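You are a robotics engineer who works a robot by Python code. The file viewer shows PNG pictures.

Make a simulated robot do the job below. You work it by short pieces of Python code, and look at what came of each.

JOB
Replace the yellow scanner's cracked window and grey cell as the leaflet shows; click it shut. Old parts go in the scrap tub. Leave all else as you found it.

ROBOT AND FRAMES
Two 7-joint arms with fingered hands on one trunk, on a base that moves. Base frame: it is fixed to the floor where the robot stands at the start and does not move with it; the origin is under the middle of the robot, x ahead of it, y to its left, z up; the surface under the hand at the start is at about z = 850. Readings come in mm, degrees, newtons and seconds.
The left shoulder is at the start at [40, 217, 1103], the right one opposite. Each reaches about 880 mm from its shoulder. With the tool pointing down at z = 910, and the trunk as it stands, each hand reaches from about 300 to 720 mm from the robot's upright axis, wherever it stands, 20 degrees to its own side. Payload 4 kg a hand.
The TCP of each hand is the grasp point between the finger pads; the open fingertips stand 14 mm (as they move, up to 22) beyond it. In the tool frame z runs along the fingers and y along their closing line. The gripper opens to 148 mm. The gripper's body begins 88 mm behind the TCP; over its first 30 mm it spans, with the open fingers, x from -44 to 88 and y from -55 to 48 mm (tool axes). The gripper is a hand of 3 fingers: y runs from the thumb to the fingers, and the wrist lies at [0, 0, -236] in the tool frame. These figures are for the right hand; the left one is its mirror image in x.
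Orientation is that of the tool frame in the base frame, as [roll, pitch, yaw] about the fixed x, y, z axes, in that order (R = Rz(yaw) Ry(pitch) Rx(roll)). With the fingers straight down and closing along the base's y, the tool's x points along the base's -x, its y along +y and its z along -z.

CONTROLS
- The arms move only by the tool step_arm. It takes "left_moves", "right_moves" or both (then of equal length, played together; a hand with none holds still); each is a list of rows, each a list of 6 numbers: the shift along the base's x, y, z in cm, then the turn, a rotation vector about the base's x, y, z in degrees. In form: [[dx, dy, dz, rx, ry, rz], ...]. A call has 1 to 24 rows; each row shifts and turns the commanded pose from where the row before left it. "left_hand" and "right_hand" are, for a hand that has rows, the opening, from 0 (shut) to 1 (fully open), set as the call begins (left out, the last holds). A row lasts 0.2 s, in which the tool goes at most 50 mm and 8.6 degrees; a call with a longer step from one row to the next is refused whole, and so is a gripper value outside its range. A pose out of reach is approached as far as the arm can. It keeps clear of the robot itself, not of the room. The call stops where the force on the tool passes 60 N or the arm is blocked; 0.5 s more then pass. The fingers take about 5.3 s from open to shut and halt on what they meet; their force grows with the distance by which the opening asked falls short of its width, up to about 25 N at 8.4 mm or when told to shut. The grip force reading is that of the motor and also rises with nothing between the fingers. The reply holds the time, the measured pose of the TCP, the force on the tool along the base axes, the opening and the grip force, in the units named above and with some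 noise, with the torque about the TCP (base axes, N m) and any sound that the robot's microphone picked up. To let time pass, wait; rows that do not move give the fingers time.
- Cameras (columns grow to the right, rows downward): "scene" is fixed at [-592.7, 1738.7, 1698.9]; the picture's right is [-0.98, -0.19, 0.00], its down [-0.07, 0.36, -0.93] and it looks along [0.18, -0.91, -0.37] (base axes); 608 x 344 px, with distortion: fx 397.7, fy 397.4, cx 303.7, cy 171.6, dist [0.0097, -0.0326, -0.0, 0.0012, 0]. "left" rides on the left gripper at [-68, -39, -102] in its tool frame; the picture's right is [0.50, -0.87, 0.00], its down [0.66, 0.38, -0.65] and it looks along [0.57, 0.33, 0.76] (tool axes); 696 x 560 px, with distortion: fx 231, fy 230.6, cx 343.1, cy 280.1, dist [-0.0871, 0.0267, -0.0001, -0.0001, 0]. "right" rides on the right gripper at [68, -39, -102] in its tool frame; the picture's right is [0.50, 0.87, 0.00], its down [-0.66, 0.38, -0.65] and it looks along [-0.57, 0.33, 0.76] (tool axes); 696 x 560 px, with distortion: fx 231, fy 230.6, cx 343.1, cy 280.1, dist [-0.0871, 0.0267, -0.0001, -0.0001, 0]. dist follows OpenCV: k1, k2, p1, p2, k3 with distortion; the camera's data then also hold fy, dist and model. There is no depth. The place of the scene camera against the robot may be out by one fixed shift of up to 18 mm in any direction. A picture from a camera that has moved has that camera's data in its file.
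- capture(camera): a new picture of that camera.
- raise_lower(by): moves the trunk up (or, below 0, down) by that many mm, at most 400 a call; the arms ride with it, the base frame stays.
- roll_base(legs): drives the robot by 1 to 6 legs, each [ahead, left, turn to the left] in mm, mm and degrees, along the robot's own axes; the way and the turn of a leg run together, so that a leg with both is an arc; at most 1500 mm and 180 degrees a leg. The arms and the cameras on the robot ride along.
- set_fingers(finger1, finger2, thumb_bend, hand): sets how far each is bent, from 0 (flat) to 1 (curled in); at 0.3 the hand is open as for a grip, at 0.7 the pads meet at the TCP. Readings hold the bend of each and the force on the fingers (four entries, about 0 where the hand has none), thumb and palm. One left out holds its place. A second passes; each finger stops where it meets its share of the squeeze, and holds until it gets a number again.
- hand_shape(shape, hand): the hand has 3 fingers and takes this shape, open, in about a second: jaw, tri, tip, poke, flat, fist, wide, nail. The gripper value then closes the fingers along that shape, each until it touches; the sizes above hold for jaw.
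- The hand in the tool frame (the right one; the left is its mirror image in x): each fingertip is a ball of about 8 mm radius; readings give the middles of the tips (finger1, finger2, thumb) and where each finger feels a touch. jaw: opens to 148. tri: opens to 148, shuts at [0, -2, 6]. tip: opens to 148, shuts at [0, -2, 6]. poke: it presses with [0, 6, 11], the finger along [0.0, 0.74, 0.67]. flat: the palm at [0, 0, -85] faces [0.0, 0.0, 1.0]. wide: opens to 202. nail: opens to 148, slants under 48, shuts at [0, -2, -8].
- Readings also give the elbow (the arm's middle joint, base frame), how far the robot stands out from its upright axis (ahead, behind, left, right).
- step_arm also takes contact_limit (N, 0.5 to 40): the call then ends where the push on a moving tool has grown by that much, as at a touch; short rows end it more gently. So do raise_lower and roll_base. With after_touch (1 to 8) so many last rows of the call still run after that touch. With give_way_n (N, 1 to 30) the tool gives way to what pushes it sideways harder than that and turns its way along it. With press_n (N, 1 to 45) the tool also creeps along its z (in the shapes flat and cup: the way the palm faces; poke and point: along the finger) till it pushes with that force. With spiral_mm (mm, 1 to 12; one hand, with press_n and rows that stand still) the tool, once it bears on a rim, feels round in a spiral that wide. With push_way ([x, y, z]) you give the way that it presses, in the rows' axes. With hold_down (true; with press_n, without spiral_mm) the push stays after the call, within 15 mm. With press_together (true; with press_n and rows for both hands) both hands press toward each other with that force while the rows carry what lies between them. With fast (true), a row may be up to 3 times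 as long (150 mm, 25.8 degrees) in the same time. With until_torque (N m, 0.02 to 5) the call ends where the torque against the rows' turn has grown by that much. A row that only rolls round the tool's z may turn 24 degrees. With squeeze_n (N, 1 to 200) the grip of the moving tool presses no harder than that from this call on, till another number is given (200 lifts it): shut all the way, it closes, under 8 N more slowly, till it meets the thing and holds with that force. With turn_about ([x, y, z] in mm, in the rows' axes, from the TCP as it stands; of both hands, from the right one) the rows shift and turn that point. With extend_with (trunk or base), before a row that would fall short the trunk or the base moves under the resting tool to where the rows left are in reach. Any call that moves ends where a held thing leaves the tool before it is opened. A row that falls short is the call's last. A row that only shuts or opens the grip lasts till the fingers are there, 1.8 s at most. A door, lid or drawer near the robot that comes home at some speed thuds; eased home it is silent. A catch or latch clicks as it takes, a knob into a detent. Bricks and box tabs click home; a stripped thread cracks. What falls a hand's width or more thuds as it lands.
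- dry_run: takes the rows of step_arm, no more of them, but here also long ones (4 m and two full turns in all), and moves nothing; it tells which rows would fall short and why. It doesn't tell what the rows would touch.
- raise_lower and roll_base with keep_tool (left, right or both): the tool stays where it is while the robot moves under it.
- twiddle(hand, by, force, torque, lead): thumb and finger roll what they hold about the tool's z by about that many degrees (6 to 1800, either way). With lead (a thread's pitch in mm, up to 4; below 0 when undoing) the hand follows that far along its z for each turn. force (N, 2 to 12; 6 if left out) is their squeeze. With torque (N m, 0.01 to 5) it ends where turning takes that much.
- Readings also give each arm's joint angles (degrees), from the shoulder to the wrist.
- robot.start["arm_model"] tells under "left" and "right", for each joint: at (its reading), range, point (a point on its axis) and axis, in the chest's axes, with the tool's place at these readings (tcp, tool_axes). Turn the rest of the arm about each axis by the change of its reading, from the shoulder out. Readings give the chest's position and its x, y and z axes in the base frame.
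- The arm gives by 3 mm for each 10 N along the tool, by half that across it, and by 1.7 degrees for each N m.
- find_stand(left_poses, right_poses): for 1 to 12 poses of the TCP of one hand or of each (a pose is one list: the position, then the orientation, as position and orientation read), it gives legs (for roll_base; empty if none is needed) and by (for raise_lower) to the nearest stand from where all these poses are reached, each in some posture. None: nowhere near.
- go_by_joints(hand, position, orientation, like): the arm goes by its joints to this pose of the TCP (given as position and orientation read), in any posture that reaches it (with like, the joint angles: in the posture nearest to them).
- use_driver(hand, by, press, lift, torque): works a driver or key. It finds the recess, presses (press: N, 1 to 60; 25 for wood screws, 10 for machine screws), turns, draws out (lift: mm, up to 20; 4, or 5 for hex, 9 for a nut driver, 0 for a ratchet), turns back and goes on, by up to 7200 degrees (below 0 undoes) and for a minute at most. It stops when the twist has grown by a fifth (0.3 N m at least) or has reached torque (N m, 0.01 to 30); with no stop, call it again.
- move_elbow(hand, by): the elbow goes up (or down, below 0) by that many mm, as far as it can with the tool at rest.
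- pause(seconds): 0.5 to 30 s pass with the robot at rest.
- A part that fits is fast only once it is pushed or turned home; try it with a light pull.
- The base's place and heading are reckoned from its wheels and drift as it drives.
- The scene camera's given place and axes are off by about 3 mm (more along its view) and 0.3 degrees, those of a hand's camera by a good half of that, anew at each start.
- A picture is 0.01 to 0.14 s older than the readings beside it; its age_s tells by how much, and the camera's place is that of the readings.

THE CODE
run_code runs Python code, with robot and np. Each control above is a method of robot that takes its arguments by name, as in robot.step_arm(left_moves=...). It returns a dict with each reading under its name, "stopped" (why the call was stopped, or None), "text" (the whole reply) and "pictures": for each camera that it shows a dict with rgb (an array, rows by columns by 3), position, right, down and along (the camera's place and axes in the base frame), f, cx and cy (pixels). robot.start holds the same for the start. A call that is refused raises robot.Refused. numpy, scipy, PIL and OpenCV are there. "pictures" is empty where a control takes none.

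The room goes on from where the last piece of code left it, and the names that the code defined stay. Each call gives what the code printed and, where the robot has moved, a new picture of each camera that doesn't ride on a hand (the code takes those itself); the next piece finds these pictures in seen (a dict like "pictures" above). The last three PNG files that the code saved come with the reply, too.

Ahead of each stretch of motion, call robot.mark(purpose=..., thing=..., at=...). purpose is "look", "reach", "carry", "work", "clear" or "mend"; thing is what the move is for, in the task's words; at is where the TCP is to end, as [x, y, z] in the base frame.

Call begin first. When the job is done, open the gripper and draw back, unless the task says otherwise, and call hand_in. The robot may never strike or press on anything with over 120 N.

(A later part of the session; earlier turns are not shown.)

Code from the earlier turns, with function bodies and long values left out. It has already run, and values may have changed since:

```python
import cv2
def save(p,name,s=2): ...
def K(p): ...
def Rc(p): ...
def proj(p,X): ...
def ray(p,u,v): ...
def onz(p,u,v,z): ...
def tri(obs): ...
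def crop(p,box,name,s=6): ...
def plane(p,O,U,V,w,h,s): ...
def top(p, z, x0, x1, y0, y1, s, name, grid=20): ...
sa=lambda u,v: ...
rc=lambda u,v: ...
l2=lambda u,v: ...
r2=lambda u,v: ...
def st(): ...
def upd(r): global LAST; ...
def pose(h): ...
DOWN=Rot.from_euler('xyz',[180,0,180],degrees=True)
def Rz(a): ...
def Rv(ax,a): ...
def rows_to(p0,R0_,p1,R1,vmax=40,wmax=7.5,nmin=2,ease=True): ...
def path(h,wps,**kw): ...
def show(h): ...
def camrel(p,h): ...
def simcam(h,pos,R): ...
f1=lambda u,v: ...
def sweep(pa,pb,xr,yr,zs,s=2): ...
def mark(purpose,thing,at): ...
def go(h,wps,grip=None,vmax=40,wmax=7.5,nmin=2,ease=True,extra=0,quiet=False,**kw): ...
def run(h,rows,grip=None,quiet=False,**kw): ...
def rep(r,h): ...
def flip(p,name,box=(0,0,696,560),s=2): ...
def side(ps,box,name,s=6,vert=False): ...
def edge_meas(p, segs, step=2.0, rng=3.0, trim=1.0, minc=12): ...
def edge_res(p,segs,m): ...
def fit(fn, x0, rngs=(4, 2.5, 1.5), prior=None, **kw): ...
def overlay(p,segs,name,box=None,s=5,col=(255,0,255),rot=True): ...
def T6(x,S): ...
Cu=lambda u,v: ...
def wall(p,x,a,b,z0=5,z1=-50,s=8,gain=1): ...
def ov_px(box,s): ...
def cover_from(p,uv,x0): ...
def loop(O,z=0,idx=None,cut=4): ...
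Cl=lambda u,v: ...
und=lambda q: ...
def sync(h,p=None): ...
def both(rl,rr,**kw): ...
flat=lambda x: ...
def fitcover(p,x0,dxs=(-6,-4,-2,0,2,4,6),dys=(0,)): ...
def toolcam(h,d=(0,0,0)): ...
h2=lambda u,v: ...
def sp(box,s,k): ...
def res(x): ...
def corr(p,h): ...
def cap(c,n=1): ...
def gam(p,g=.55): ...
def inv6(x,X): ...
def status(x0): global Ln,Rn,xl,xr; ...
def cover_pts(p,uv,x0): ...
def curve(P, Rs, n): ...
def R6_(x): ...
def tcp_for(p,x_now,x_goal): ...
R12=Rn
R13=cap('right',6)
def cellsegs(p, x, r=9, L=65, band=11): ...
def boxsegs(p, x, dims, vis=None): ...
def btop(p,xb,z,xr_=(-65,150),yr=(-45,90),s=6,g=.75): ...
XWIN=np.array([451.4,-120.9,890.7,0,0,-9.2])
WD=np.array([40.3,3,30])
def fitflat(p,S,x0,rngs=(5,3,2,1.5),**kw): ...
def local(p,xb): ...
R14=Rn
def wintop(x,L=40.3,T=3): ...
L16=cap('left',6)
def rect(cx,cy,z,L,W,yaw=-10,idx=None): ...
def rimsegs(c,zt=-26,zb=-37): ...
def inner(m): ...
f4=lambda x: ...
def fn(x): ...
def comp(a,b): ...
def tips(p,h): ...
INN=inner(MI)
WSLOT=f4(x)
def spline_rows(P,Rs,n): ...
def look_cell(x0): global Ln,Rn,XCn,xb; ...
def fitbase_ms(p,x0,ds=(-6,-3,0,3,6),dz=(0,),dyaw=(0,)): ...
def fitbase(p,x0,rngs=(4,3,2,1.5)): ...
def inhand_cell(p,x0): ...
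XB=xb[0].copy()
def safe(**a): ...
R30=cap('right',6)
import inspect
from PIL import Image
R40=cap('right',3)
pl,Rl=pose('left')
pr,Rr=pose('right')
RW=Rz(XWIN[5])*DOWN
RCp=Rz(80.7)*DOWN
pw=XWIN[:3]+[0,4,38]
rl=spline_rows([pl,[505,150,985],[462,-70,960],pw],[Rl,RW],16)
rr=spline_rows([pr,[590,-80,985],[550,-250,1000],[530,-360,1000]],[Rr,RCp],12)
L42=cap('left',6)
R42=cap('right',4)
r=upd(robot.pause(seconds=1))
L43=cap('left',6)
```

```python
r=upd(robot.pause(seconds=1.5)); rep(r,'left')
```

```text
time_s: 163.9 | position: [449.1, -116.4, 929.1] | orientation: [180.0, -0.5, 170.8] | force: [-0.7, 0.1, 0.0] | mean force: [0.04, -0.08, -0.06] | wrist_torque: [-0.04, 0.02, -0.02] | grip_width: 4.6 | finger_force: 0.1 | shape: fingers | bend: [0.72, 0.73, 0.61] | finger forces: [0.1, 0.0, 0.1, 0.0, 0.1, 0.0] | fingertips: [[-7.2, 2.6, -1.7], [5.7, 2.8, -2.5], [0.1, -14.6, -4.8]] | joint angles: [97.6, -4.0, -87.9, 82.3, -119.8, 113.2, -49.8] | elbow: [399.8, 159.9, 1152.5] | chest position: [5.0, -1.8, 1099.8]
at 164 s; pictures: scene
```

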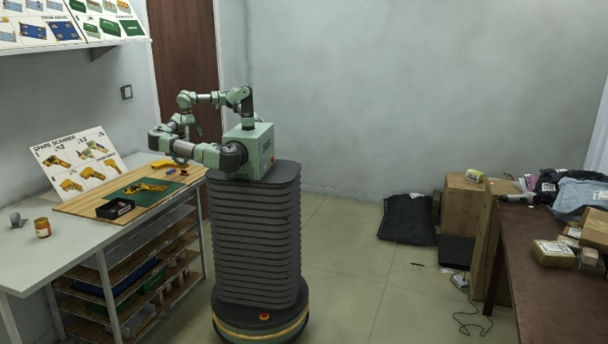

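```python
L43=cap('left',8)
o=fit(lambda x:[(L43,wintop(np.array([x[0],x[1],890.7,0,0,x[2]])))],[XWIN[0],XWIN[1],XWIN[5]],rngs=(2.5,2,1.5),step=1,trim=.3); print(o)
o2=fit(lambda x:[(L43,boxsegs(L43,np.array([x[0],x[1],x[3],x[4],0,x[2]]),WD))],[*o[0],890.7,0],rngs=(2.5,2,1.5),step=1,trim=.3); print(o2)
xw=np.array([o[0][0],o[0][1],890.7,0,0,o[0][2]])
box=(305,165,385,260)
a=overlay(gam(L43,.75),boxsegs(L43,xw,WD),None,box,9); b=overlay(gam(L43,.75),boxsegs(L43,xw,WD)[:0].reshape(0,2,3),None,box,9)
Image.fromarray(np.hstack([a,b])).save('a.png')
print(L43['tcp'],L43['R'].as_euler('xyz',degrees=True))
```

```text
(array([ 452.18, -120.96,   -4.59]), 0.36234140581333185, 51)
(array([ 454.49, -123.08,   -8.33,  893.47,    0.54]), 0.24026134218523754, 126)
[ 448.08 -116.42  930.24] [179.91  -0.4  170.58]
at 164 s; pictures: a.png
```

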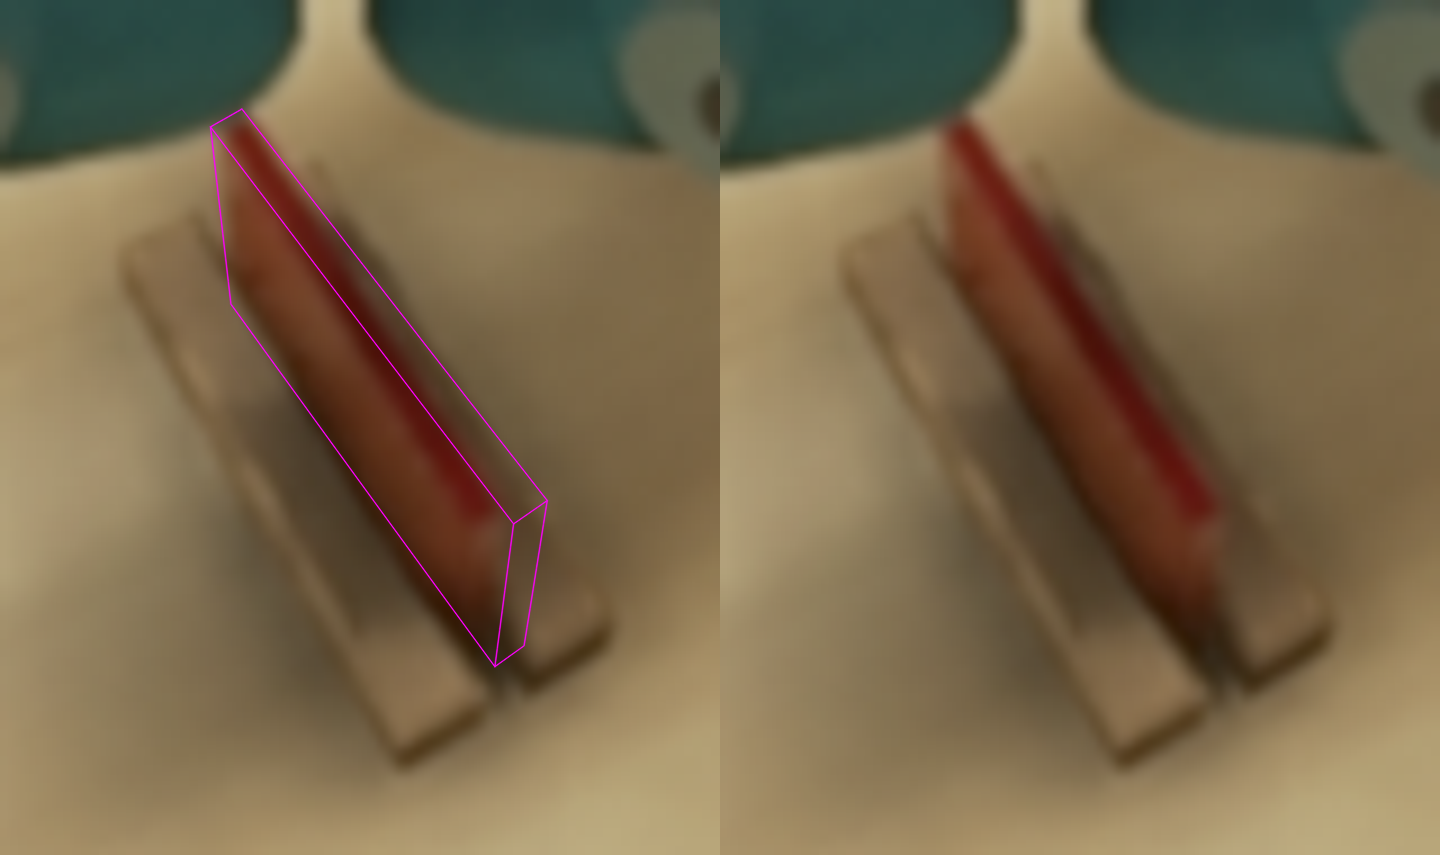

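```python
f=ov_px(box,9)
for z in (889,890.7,892,893.5):
    A=onz(L43,*f(236,116),z); B=onz(L43,*f(487,514),z); d=B-A
    print(z,(A+B)/2,np.linalg.norm(d),np.degrees(np.arctan2(d[1],d[0])))
# stand corners
for z in (868,):
    print([onz(L43,*f(*q),z) for q in ((120,252),(192,213),(402,748),(485,695),(523,675),(610,622))])
def redpic(p):
    q=dict(p); a=p['rgb'].astype(float); v=np.clip((a[...,0]-a[...,1])/(a[...,0]+a[...,1]+8)*330,0,255).astype(np.uint8); q['rgb']=np.dstack([v]*3); return q
Lr=redpic(L43)
o=fit(lambda x:[(Lr,wintop(np.array([x[0],x[1],890.7,0,0,x[2]])))],[*((A+B)/2)[:2],XWIN[5]],rngs=(2.5,2,1.5),step=1,trim=.3); print(o)
xw=np.array([o[0][0],o[0][1],890.7,0,0,o[0][2]])
a=overlay(gam(L43,.75),boxsegs(L43,xw,WD),None,box,9); b=overlay(Lr,wintop(xw),None,box,9)
Image.fromarray(np.hstack([a,b])).save('a.png')
```

```text
889 [ 450.76 -121.29  889.  ] 38.95032022963648 -9.578628603041851
890.7 [ 451.47 -121.84  890.7 ] 38.48997056660746 -9.578628603041826
892 [ 452.01 -122.26  892.  ] 38.13793847134997 -9.57862860304184
893.5 [ 452.64 -122.75  893.5 ] 37.73174759220669 -9.578628603041853
[array([ 424.96, -127.43,  868.  ]), array([ 425.8 , -120.08,  868.  ]), array([ 474.  , -135.56,  868.  ]), array([ 475., -128.,  868.]), array([ 475.72, -124.68,  868.  ]), array([ 477.  , -116.56,  868.  ])]
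(array([ 452.88, -122.59,   -9.13]), 0.3836140429768079, 81)
at 164 s; pictures: a.png
```

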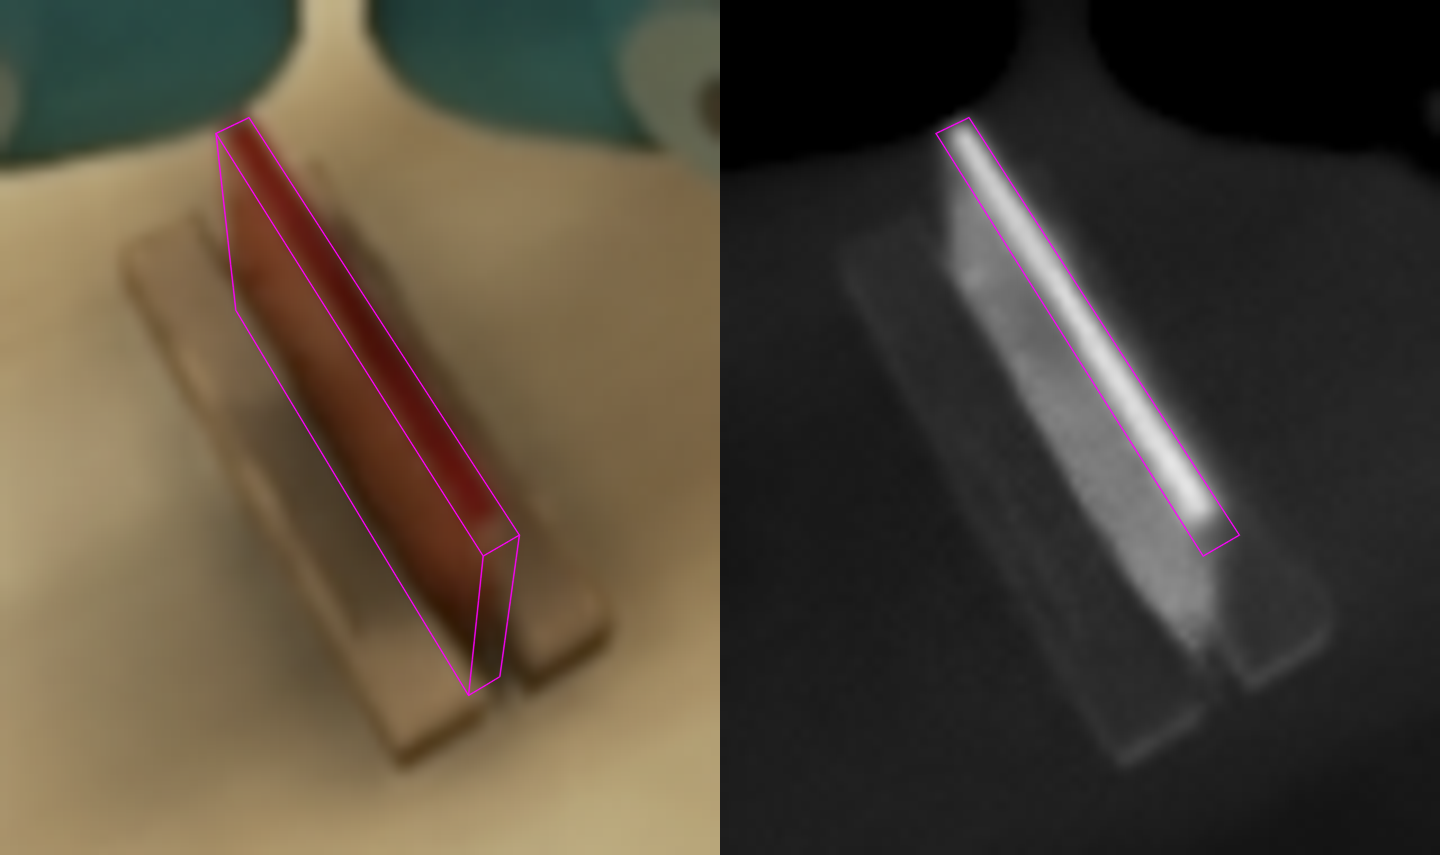

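```python
xw=np.array([451.2,-121.9,890.7,0,0,-9.3]); RW=Rz(-9.3)*DOWN
sync('left',L43)
r=go('left',[(T6(xw,[0,5,20]),RW)],vmax=8,squeeze_n=13,extra=2)
L44=cap('left',8); box=(290,170,400,300)
a=overlay(gam(L44,.75),boxsegs(L44,xw,WD),None,box,7); b=overlay(redpic(L44),wintop(xw),None,box,7)
Image.fromarray(np.hstack([a,b])).save('a.png')
print(inv6(xw,tips(L44,'left')))
```

```text
time_s: 165.6 | position: [453.7, -117.6, 907.2] | orientation: [-179.8, 0.3, 170.8] | force: [0.3, 1.1, -0.3] | mean force: [-0.31, -0.35, 0.16] | wrist_torque: [0.01, -0.02, 0.0] | grip_width: 16.3 | finger_force: 0.0 | shape: fingers | bend: [0.68, 0.68, 0.61] | finger forces: [0.0, 0.0, 0.1, 0.0, 0.0, 0.0] | fingertips: [[-10.7, 5.9, 6.5], [9.5, 6.6, 6.4], [0.5, -24.2, 5.7]] | joint angles: [94.4, -3.9, -87.8, 82.7, -123.1, 112.5, -49.5] | elbow: [401.1, 161.8, 1133.6] | left joints allow a turn about the tool's z of: [120.0, -240.0] | chest position: [6.4, -1.7, 1103.7]
[[ 11.34  10.78  11.65]
 [ -8.86  11.47  11.68]
 [  0.15 -19.32  12.52]]
at 166 s; pictures: scene, a.png
```

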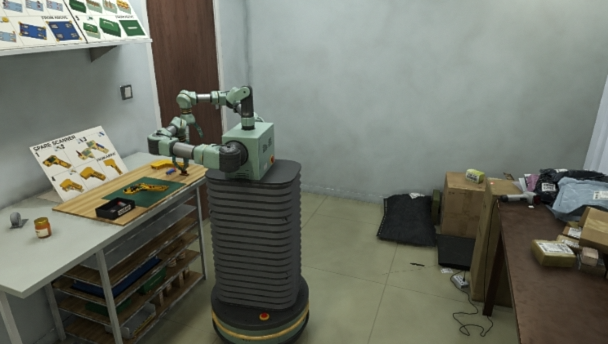

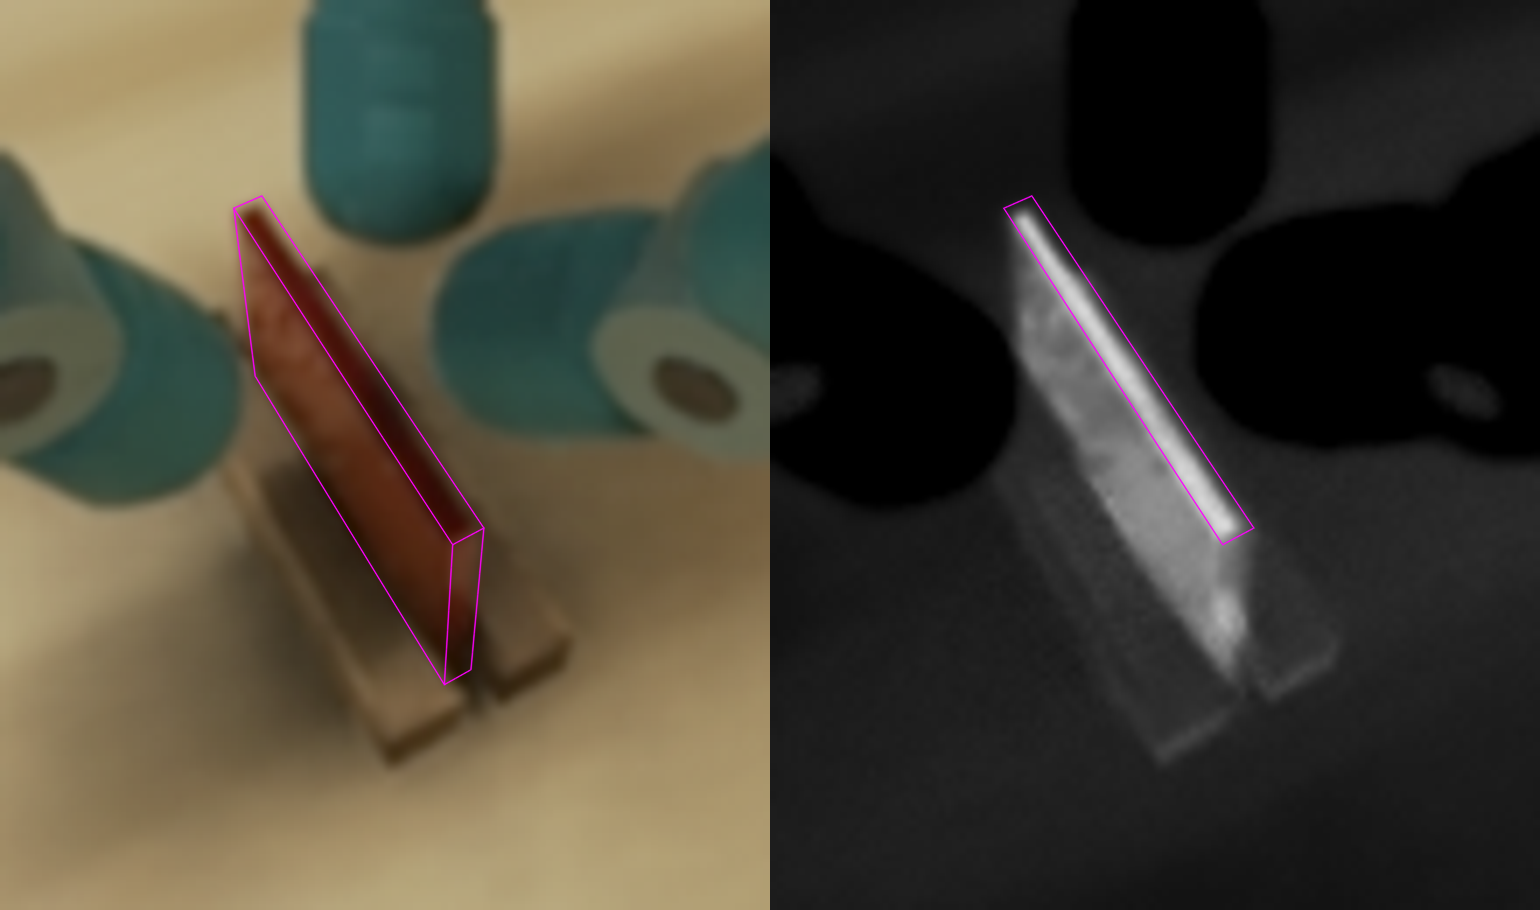

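```python
Rw_=R6_(xw)
ds=[[-.5,0,-4],[-.4,0,-6],[0,-.3,-5],[0,-1,-2.7],[0,-1,-1]]
r=run('left',[list(Rw_.apply(d)/10)+[0,0,0] for d in ds])
L45=cap('left',8); print(inv6(xw,tips(L45,'left')))
box=(290,190,400,320)
a=overlay(gam(L45,.75),boxsegs(L45,xw,WD),None,box,7); b=overlay(redpic(L45),wintop(xw),None,box,7)
Image.fromarray(np.hstack([a,b])).save('a.png')
```

```text
time_s: 167.1 | position: [453.3, -119.1, 890.3] | orientation: [-179.8, 0.4, 170.8] | force: [-0.1, -0.2, -0.7] | wrist_torque: [-0.03, -0.02, 0.0] | grip_width: 17.1 | finger_force: 0.0 | shape: fingers | bend: [0.68, 0.68, 0.61] | finger forces: [0.0, 0.1, 0.0, 0.0, 0.1, 0.1] | fingertips: [[-10.7, 5.9, 6.5], [9.5, 6.6, 6.4], [0.1, -25.8, 6.7]] | joint angles: [92.7, -4.2, -88.8, 82.6, -124.0, 111.0, -48.5] | elbow: [404.6, 160.3, 1121.4] | left joints allow a turn about the tool's z of: [130.0, -240.0] | chest position: [6.3, -1.8, 1103.7]
[[ 11.63   7.93  -6.59]
 [ -8.57   8.59  -6.58]
 [  0.88 -23.79  -6.73]]
at 167 s; pictures: scene, a.png
```

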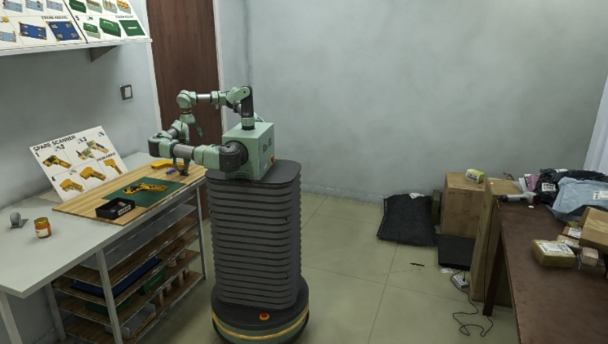

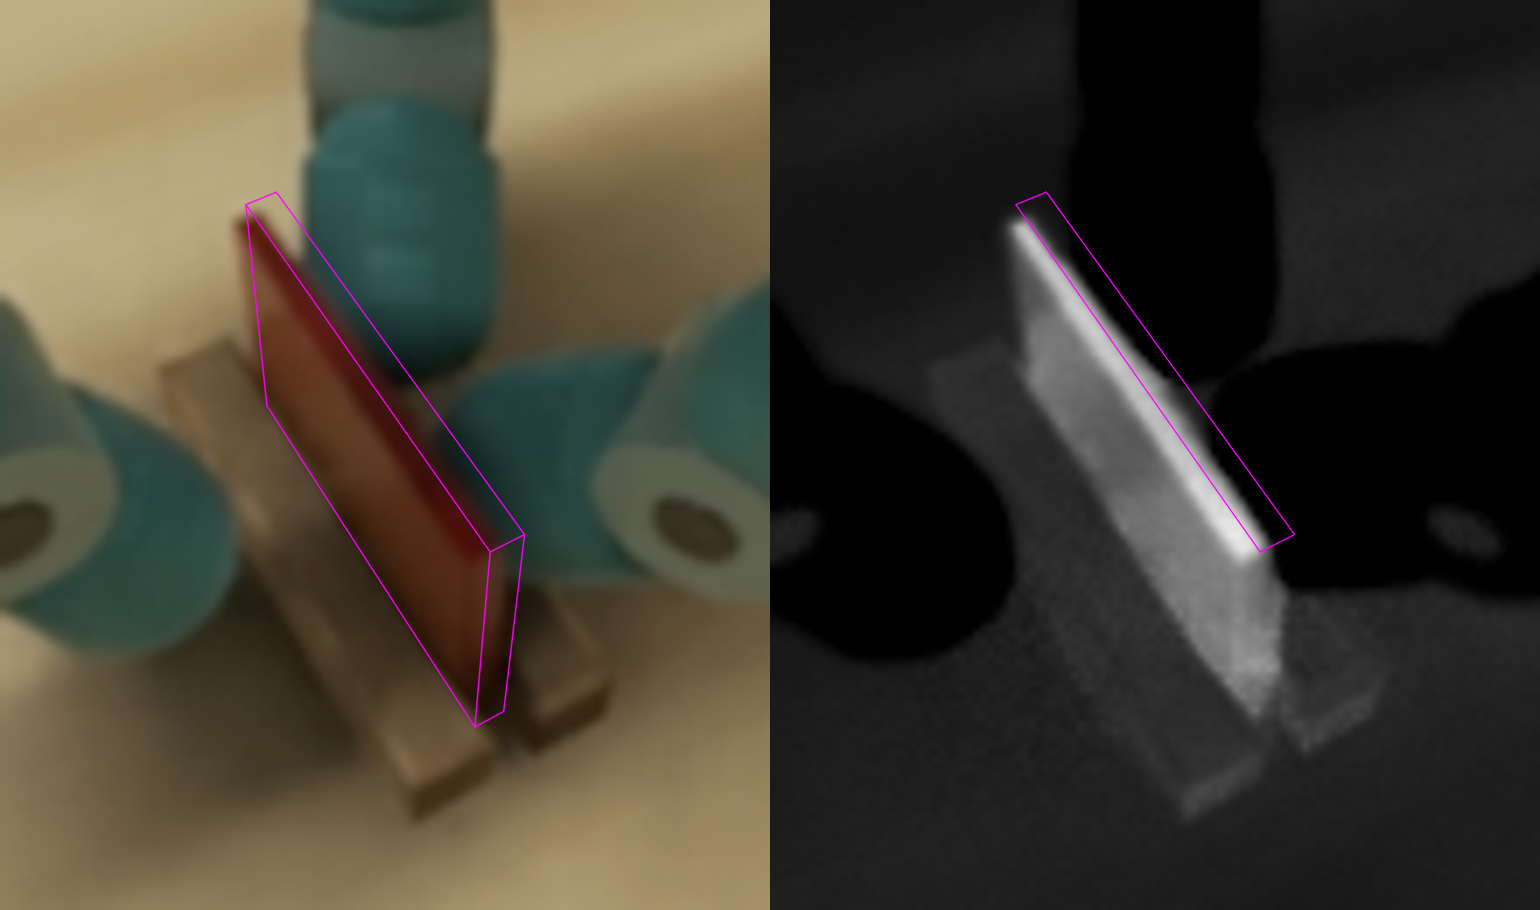

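```python
r=run('left',[list(Rw_.apply([-.6,1.8,0])/10)+[0,0,0]],quiet=True)
r=upd(robot.set_fingers(thumb_bend=.705,hand='left')); rep(r,'left')
L46=cap('left',8); print(inv6(xw,tips(L46,'left')))
a=overlay(gam(L46,.75),boxsegs(L46,xw,WD),None,box,7); b=overlay(redpic(L46),wintop(xw),None,box,7)
Image.fromarray(np.hstack([a,b])).save('a.png')
```

```text
time_s: 169.1 | position: [453.7, -119.1, 890.9] | orientation: [-179.8, 0.4, 170.7] | force: [-0.7, -1.3, -1.0] | mean force: [-0.03, -0.45, 0.02] | wrist_torque: [-0.01, 0.02, -0.03] | grip_width: 3.5 | finger_force: 4.8 | shape: fingers | bend: [0.67, 0.67, 0.7] | finger forces: [2.0, 1.7, 0.0, 0.0, 5.6, 0.0] | fingertips: [[-10.6, 6.8, 7.2], [10.1, 6.6, 6.1], [-0.6, -7.4, 7.1]] | touch: [[-10.2, 1.3, 6.3], [9.9, 0.8, 5.3], [0.5, -3.4, 6.5]] | joint angles: [92.7, -4.0, -88.7, 83.0, -124.0, 111.0, -48.4] | elbow: [402.1, 159.1, 1121.8] | chest position: [6.3, -2.1, 1103.7]
[[11.35 11.72 -5.98]
 [-9.36 11.54 -4.99]
 [ 1.33 -2.47 -5.91]]
at 169 s; pictures: scene, a.png
```

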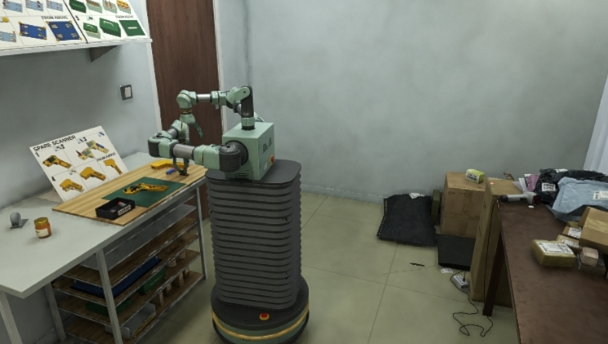

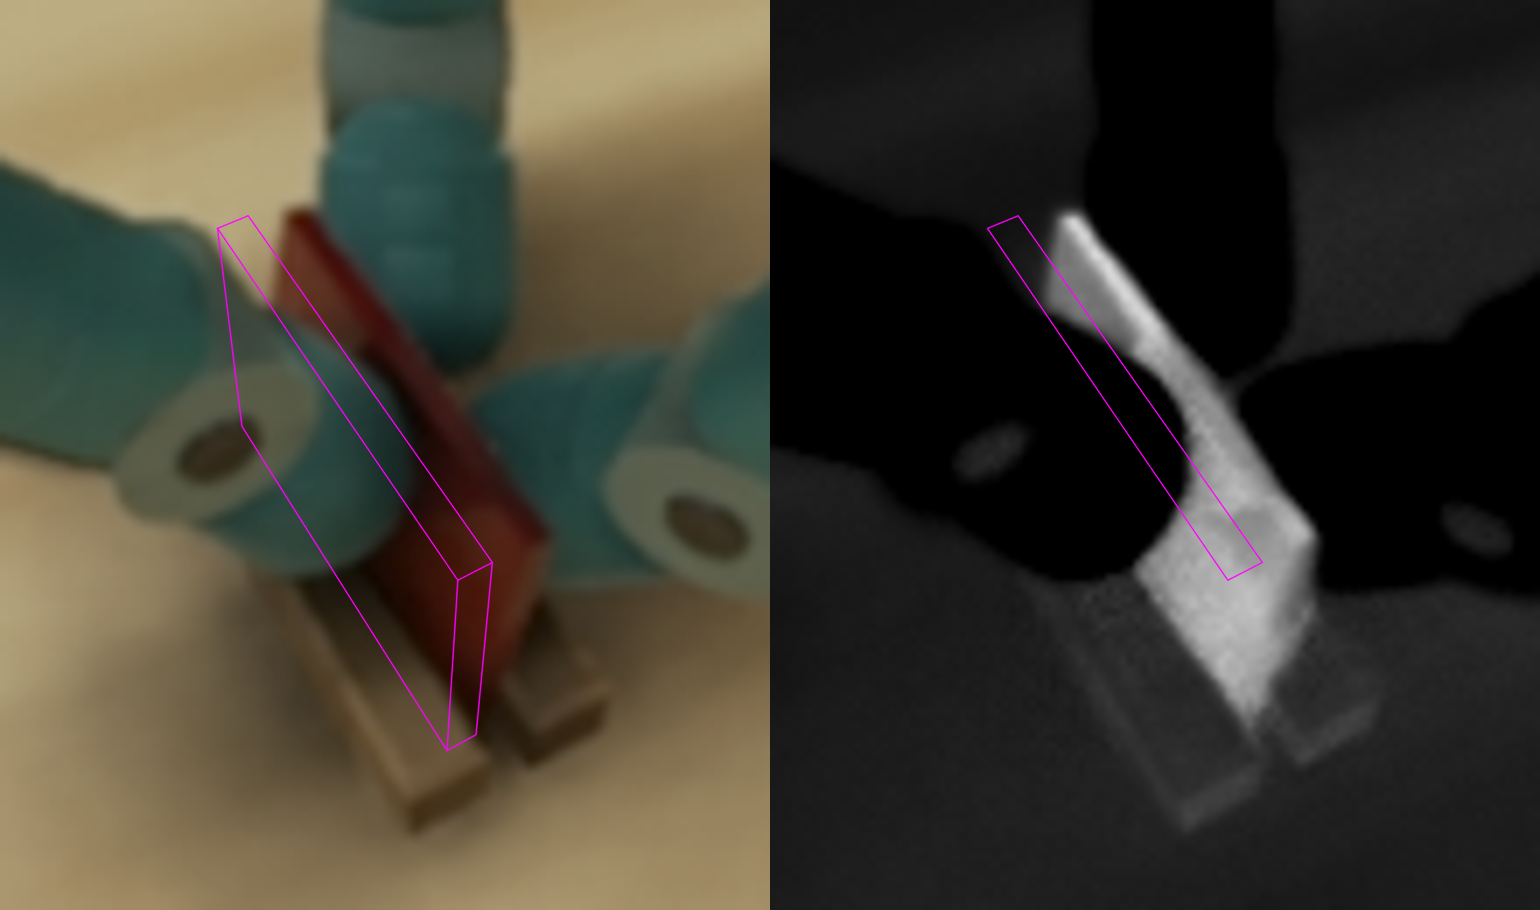

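```python
XS=comp(XB,WSLOT); print(XS)
mark('carry','new window',XS[:3])
ds=[[0,-1.5,0],[0,-1.7,0],[0,0,1],[0,0,4],[0,0,8],[0,0,12],[0,0,14],[0,0,8]]
r=run('left',[list(Rw_.apply(d)/10)+[0,0,0] for d in ds])
L47=cap('left',8); R47=cap('right',4)
def held(p,x):  # x: pose in a hand-fixed frame with z up (DOWN-aligned)
    Rh=p['R']*DOWN.inv(); return comp(np.array([*p['tcp'],*Rh.as_euler('xyz',degrees=True)]),np.array(x,float))
hw=np.array([0,-1,-.5,0,0,0.])
a=overlay(gam(L47,.75),boxsegs(L47,held(L47,hw),WD),None,box,7); b=overlay(redpic(L47),wintop(held(L47,hw))[:0],None,box,7)
Image.fromarray(np.hstack([a,b])).save('a.png'); flip(R47,'b.png',(270,310,400,430),7)
```

```text
[597.21 166.06 896.39   0.     0.    -6.12]
time_s: 171.3 | position: [453.2, -121.3, 938.2] | orientation: [-179.8, 0.3, 170.8] | force: [0.9, 0.3, -0.4] | wrist_torque: [-0.02, 0.0, -0.02] | grip_width: 2.6 | finger_force: 7.7 | shape: fingers | bend: [0.68, 0.68, 0.69] | finger forces: [3.9, 3.8, 0.0, 0.0, 7.6, 0.0] | fingertips: [[-11.2, 5.6, 6.3], [10.0, 5.6, 5.6], [-0.2, -9.6, 5.1]] | touch: [[-10.1, -0.2, 5.4], [10.0, -0.4, 5.3], [0.5, -3.0, 5.7]] | joint angles: [98.1, -4.8, -87.1, 80.8, -120.4, 113.9, -50.9] | elbow: [398.6, 153.5, 1156.1] | left joints allow a turn about the tool's z of: [120.0, -240.0] | chest position: [6.3, -1.8, 1103.7]
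at 171 s; pictures: scene, a.png, b.png
```

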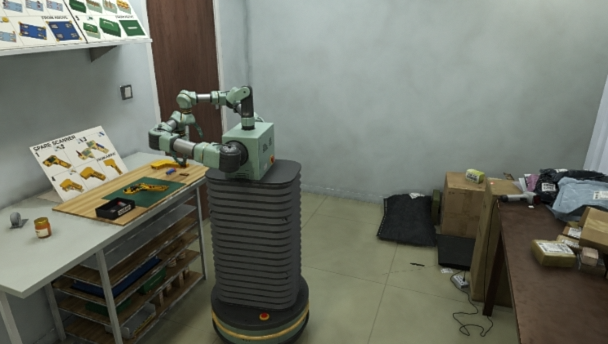

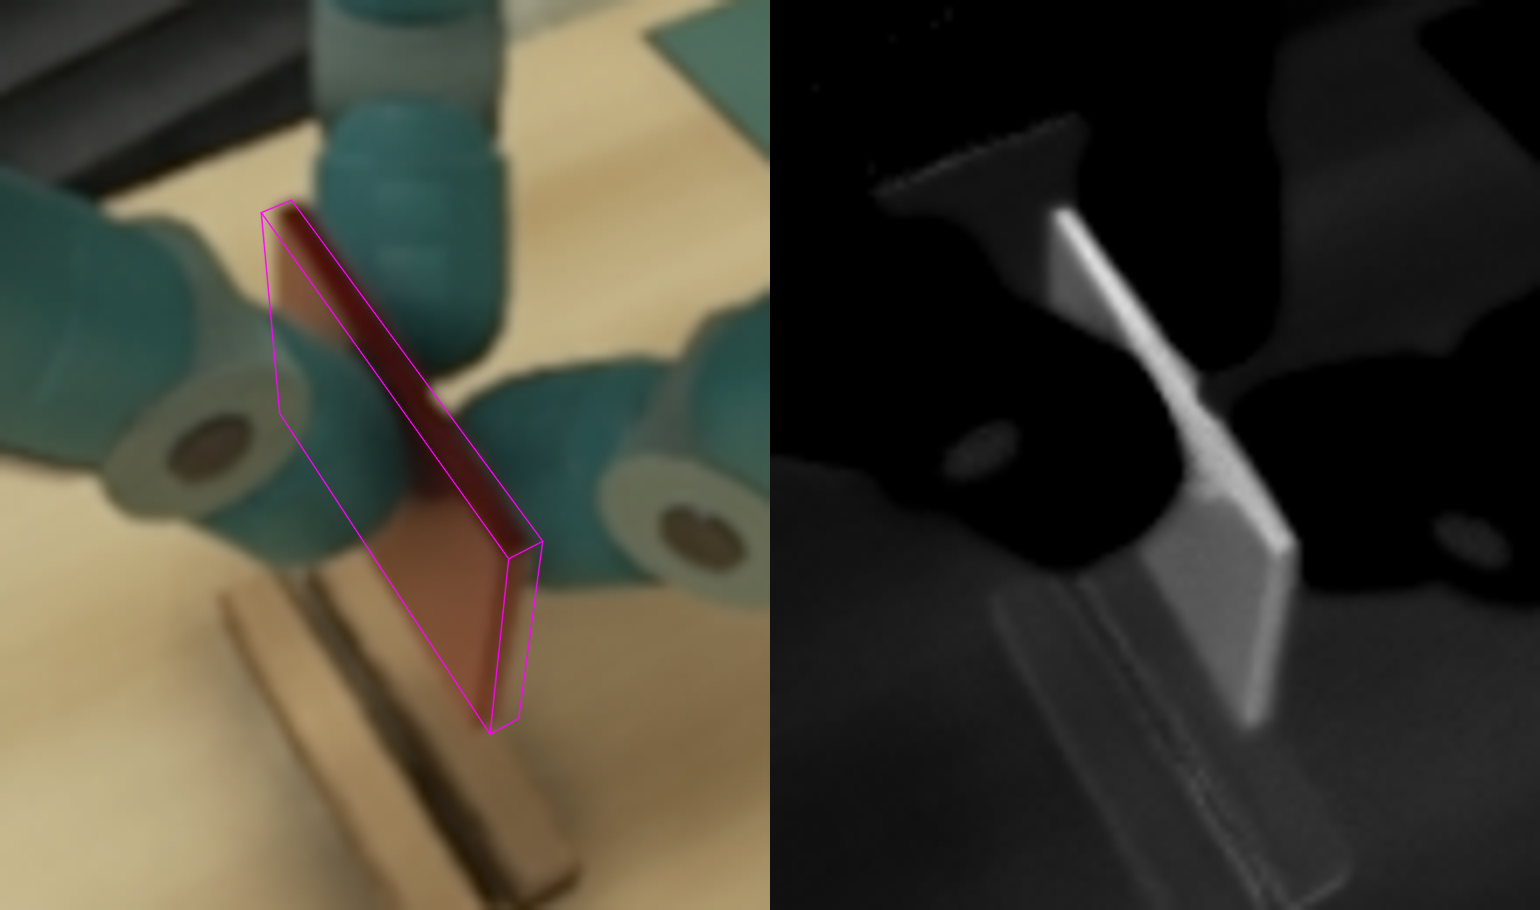

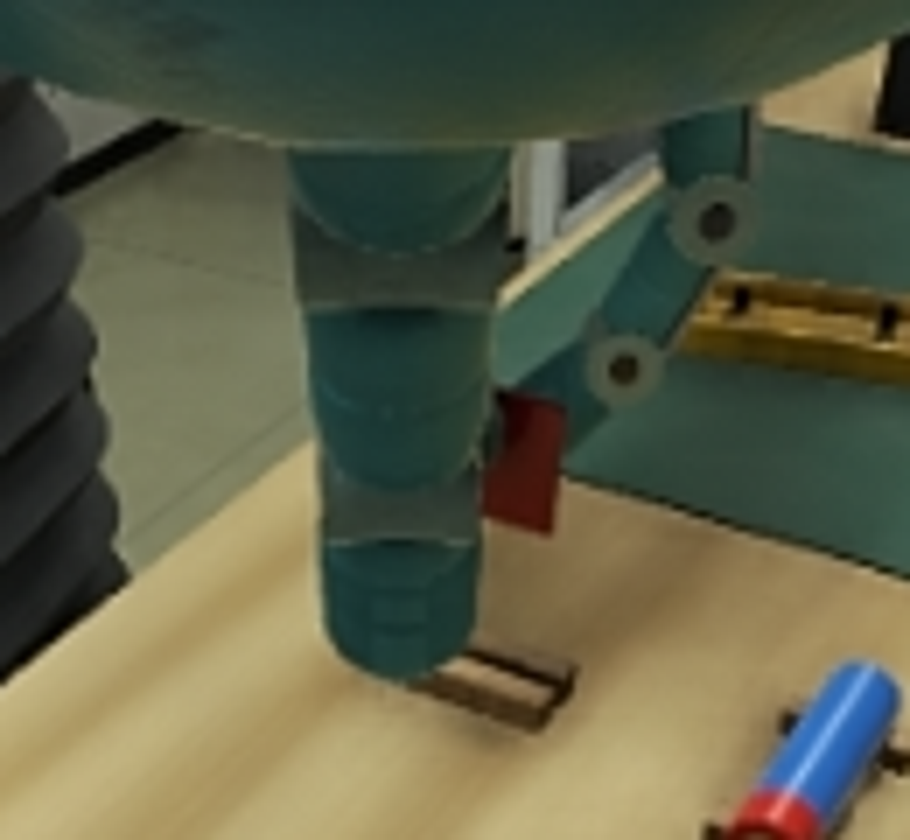

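```python
sync('left',L47); pl,Rl=pose('left')
RS=Rz(XS[5])*DOWN
pg=T6(XS,[0,1.5,32])
rl=spline_rows([pl,pl*.75+pg*.25+[0,0,14],pl*.2+pg*.8+[0,0,20],pg],[Rl,RS],13)
r=safe(left_moves=rl); rep(r,'left')
L48=cap('left',10)
o=fitbase_ms(L48,XB); print(o[:3]); xb48=o[0]
overlay(gam(L48,.7),np.concatenate([o[3],boxsegs(L48,comp(xb48,WSLOT),WD)]),'a.png',(270,110,500,320),5)
flip(gam(L48,.6),'b.png',(295,165,395,285),9)
flip(gam(R40,.55),'c.png',(185,245,275,325),11)
```

```text
time_s: 174.3 | position: [596.4, 167.9, 926.1] | orientation: [180.0, 0.0, 174.2] | force: [0.0, -0.8, -0.3] | wrist_torque: [-0.05, 0.02, -0.02] | grip_width: 2.6 | finger_force: 7.1 | shape: fingers | bend: [0.68, 0.68, 0.69] | finger forces: [3.9, 3.8, 0.0, 0.1, 7.7, 0.1] | fingertips: [[-11.2, 5.6, 6.3], [10.0, 5.6, 5.6], [-0.2, -9.6, 5.1]] | touch: [[-9.5, 0.9, 5.3], [10.3, -1.3, 5.0], [0.1, -3.3, 6.3]] | joint angles: [99.3, 26.0, -95.4, 72.7, -117.8, 111.0, -85.5] | elbow: [378.7, 343.7, 1155.3] | left joints allow a turn about the tool's z of: [90.0, -280.0] | chest position: [6.6, -0.4, 1101.3]
(array([496.85,  89.69, 901.2 ,   0.  ,   0.  ,   3.72]), 0.15774443877576327, 480)
at 174 s; pictures: scene, a.png, b.png, c.png
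```

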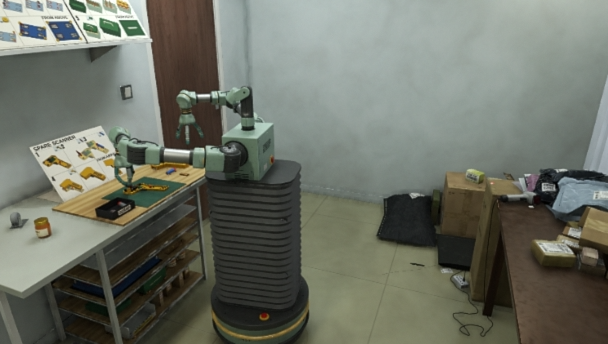

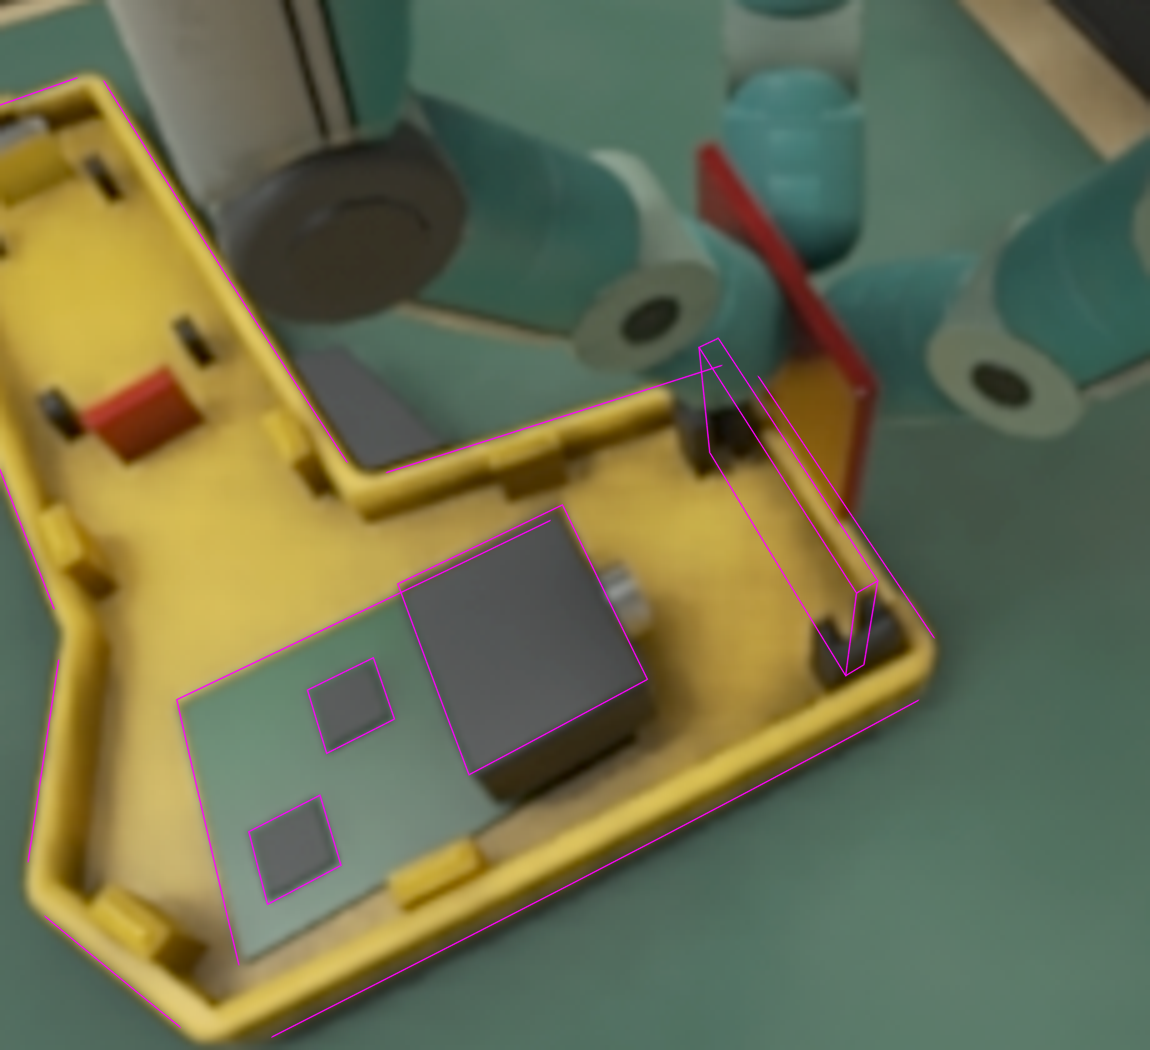

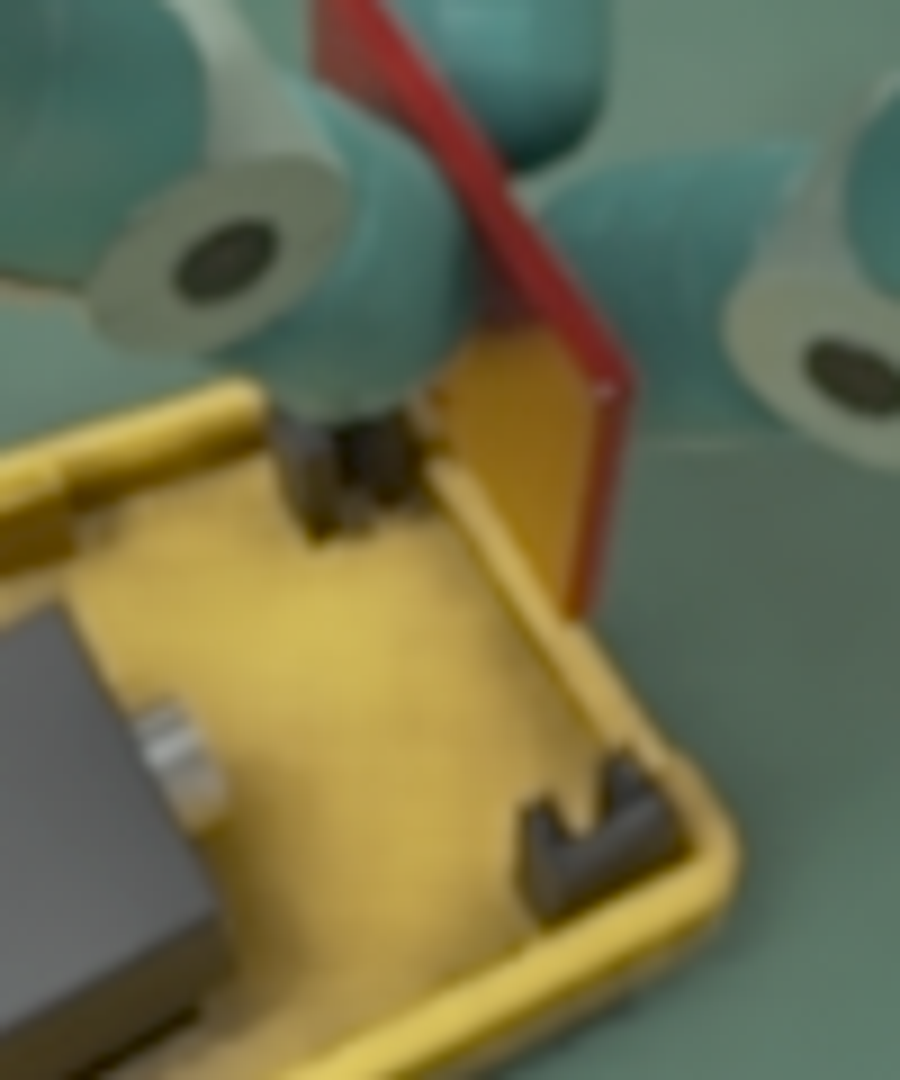

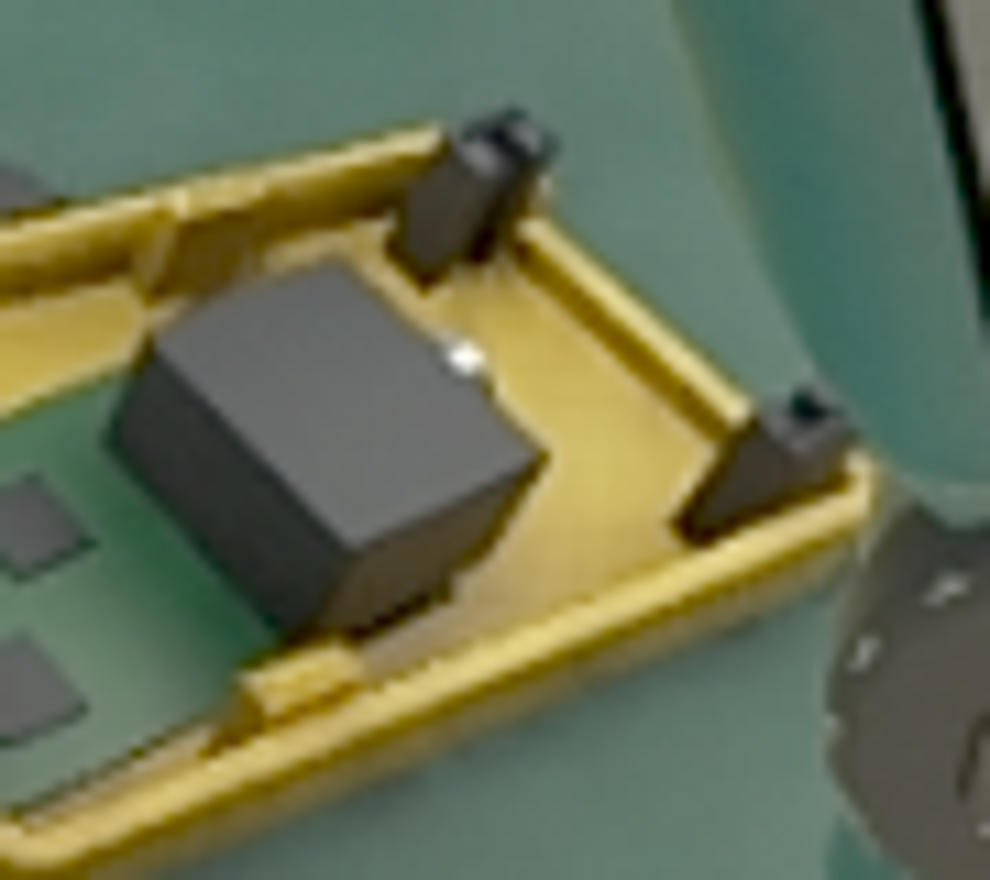

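```python
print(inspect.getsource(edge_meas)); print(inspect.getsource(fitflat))
def hframe(p):
    return np.array([*p['tcp'],*(p['R']*DOWN.inv()).as_euler('xyz',degrees=True)])
def invc(a,b): return np.array([*inv6(a,b[:3]),*(R6_(a).inv()*R6_(b)).as_euler('xyz',degrees=True)])
# window dims from the stand pictures
ps=[R12,R13,R14,L44]
def fn(x):
    out=[]
    for i,p in enumerate(ps):
        xx=np.array([x[4+2*i],x[5+2*i],860.7+x[2],0,0,x[3]]); S=boxsegs(p,xx,[x[0],x[1],x[2]-10])
        S=np.array([s for s in S if s[:,2].max()>880]); out.append((p,S))
    return out
x0=[39.8,2.7,30,-9.3]+[451.4,-120.9]*3+[451.2,-121.9]
o=fit(fn,x0,rngs=(2,1.5,1.2),step=1,trim=.6); print(o)
Image.fromarray(np.hstack([cv2.resize(overlay(gam(p,.75),S,None,None,7),(450,560)) for p,S in fn(o[0])])).save('a.png')
# inner-feature fit of the shell, free height
for p,nm in((L48,'L48'),(R40,'R40'),(R30,'R30')):
    o=fitbase_ms(p,xb48,ds=(-3,0,3)); o2=fit(lambda x:[(p,T6(f4(x),INN))],[*o[0][:3],o[0][5]],rngs=(2,1.5,1.2),step=1,trim=.6,minc=5); print(nm,o[:3],o2)
```

```text
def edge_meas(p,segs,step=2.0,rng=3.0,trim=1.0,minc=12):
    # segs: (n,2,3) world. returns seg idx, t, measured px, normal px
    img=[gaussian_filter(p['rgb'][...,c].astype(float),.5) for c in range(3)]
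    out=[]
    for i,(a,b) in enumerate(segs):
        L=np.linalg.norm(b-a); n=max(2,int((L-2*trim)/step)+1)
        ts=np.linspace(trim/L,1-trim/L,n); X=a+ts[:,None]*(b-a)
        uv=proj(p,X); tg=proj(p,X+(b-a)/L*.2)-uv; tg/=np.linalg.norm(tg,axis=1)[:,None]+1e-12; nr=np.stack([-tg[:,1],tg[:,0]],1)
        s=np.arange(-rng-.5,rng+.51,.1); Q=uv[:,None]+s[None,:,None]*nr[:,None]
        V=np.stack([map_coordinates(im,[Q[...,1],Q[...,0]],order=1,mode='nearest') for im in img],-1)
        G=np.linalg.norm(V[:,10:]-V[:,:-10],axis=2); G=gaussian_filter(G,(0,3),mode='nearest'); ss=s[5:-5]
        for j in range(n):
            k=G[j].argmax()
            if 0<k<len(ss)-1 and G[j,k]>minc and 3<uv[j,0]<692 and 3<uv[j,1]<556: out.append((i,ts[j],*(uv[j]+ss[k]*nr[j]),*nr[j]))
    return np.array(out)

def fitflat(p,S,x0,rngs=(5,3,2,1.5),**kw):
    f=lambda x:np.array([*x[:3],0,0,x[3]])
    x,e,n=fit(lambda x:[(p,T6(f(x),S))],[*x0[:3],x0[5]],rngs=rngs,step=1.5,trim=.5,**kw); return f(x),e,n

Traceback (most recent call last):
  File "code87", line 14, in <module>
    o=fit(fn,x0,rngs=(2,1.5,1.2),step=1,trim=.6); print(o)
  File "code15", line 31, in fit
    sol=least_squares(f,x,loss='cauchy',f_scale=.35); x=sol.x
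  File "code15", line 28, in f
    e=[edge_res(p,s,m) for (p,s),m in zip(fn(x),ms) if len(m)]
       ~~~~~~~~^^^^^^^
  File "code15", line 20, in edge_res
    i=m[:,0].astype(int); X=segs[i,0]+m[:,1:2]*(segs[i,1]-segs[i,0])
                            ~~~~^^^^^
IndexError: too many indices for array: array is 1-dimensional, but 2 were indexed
at 174 s; pictures: none, as the robot has not moved
```

```python
def fn(x):
    out=[]
    for i,p in enumerate(ps):
        xx=np.array([x[3+2*i],x[4+2*i],890.7,0,0,x[2]]); S=boxsegs(p,xx,[x[0],x[1],20],vis=inv6(XWIN,p['position']))
        S=np.array([s for s in S if s[:,2].max()>880]); out.append((p,S))
    return out
x0=[39.8,2.7,-9.3]+[451.4,-120.9]*3+[451.2,-121.9]
o=fit(fn,x0,rngs=(2,1.5,1.2),step=1,trim=.6); print(o)
Image.fromarray(np.hstack([cv2.resize(overlay(gam(p,.75),S,None,None,7),(450,560)) for p,S in fn(o[0])])).save('a.png')
FB={}
for p,nm in((L48,'L48'),(R40,'R40'),(R30,'R30')):
    o=fitbase_ms(p,xb48,ds=(-3,0,3)); o2=fit(lambda x:[(p,T6(f4(x),INN))],[*o[0][:3],o[0][5]],rngs=(2,1.5,1.2),step=1,trim=.6,minc=5); print(nm,o[:3],o2); FB[nm]=(o[0],f4(o2[0]))
```

```text
(array([  39.22,    2.69,   -9.36,  451.18, -120.95,  451.76, -121.97,  453.5 , -122.62,  451.25, -122.32]), 0.1168693693910771, 485)
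L48 (array([496.86,  89.69, 901.2 ,   0.  ,   0.  ,   3.72]), 0.15766321081470147, 480) (array([496.81,  89.31, 900.78,   3.87]), 0.19522818349863486, 231)
R40 (array([495.81,  88.54, 900.26,   0.  ,   0.  ,   3.7 ]), 0.18781662167954422, 464) (array([496.76,  85.84, 901.65,   4.42]), 0.1882520160454002, 235)
R30 (array([495.78,  88.57, 900.23,   0.  ,   0.  ,   3.7 ]), 0.1809989868932908, 466) (array([496.74,  85.9 , 901.62,   4.39]), 0.18660965726153178, 234)
at 174 s; pictures: a.png
```

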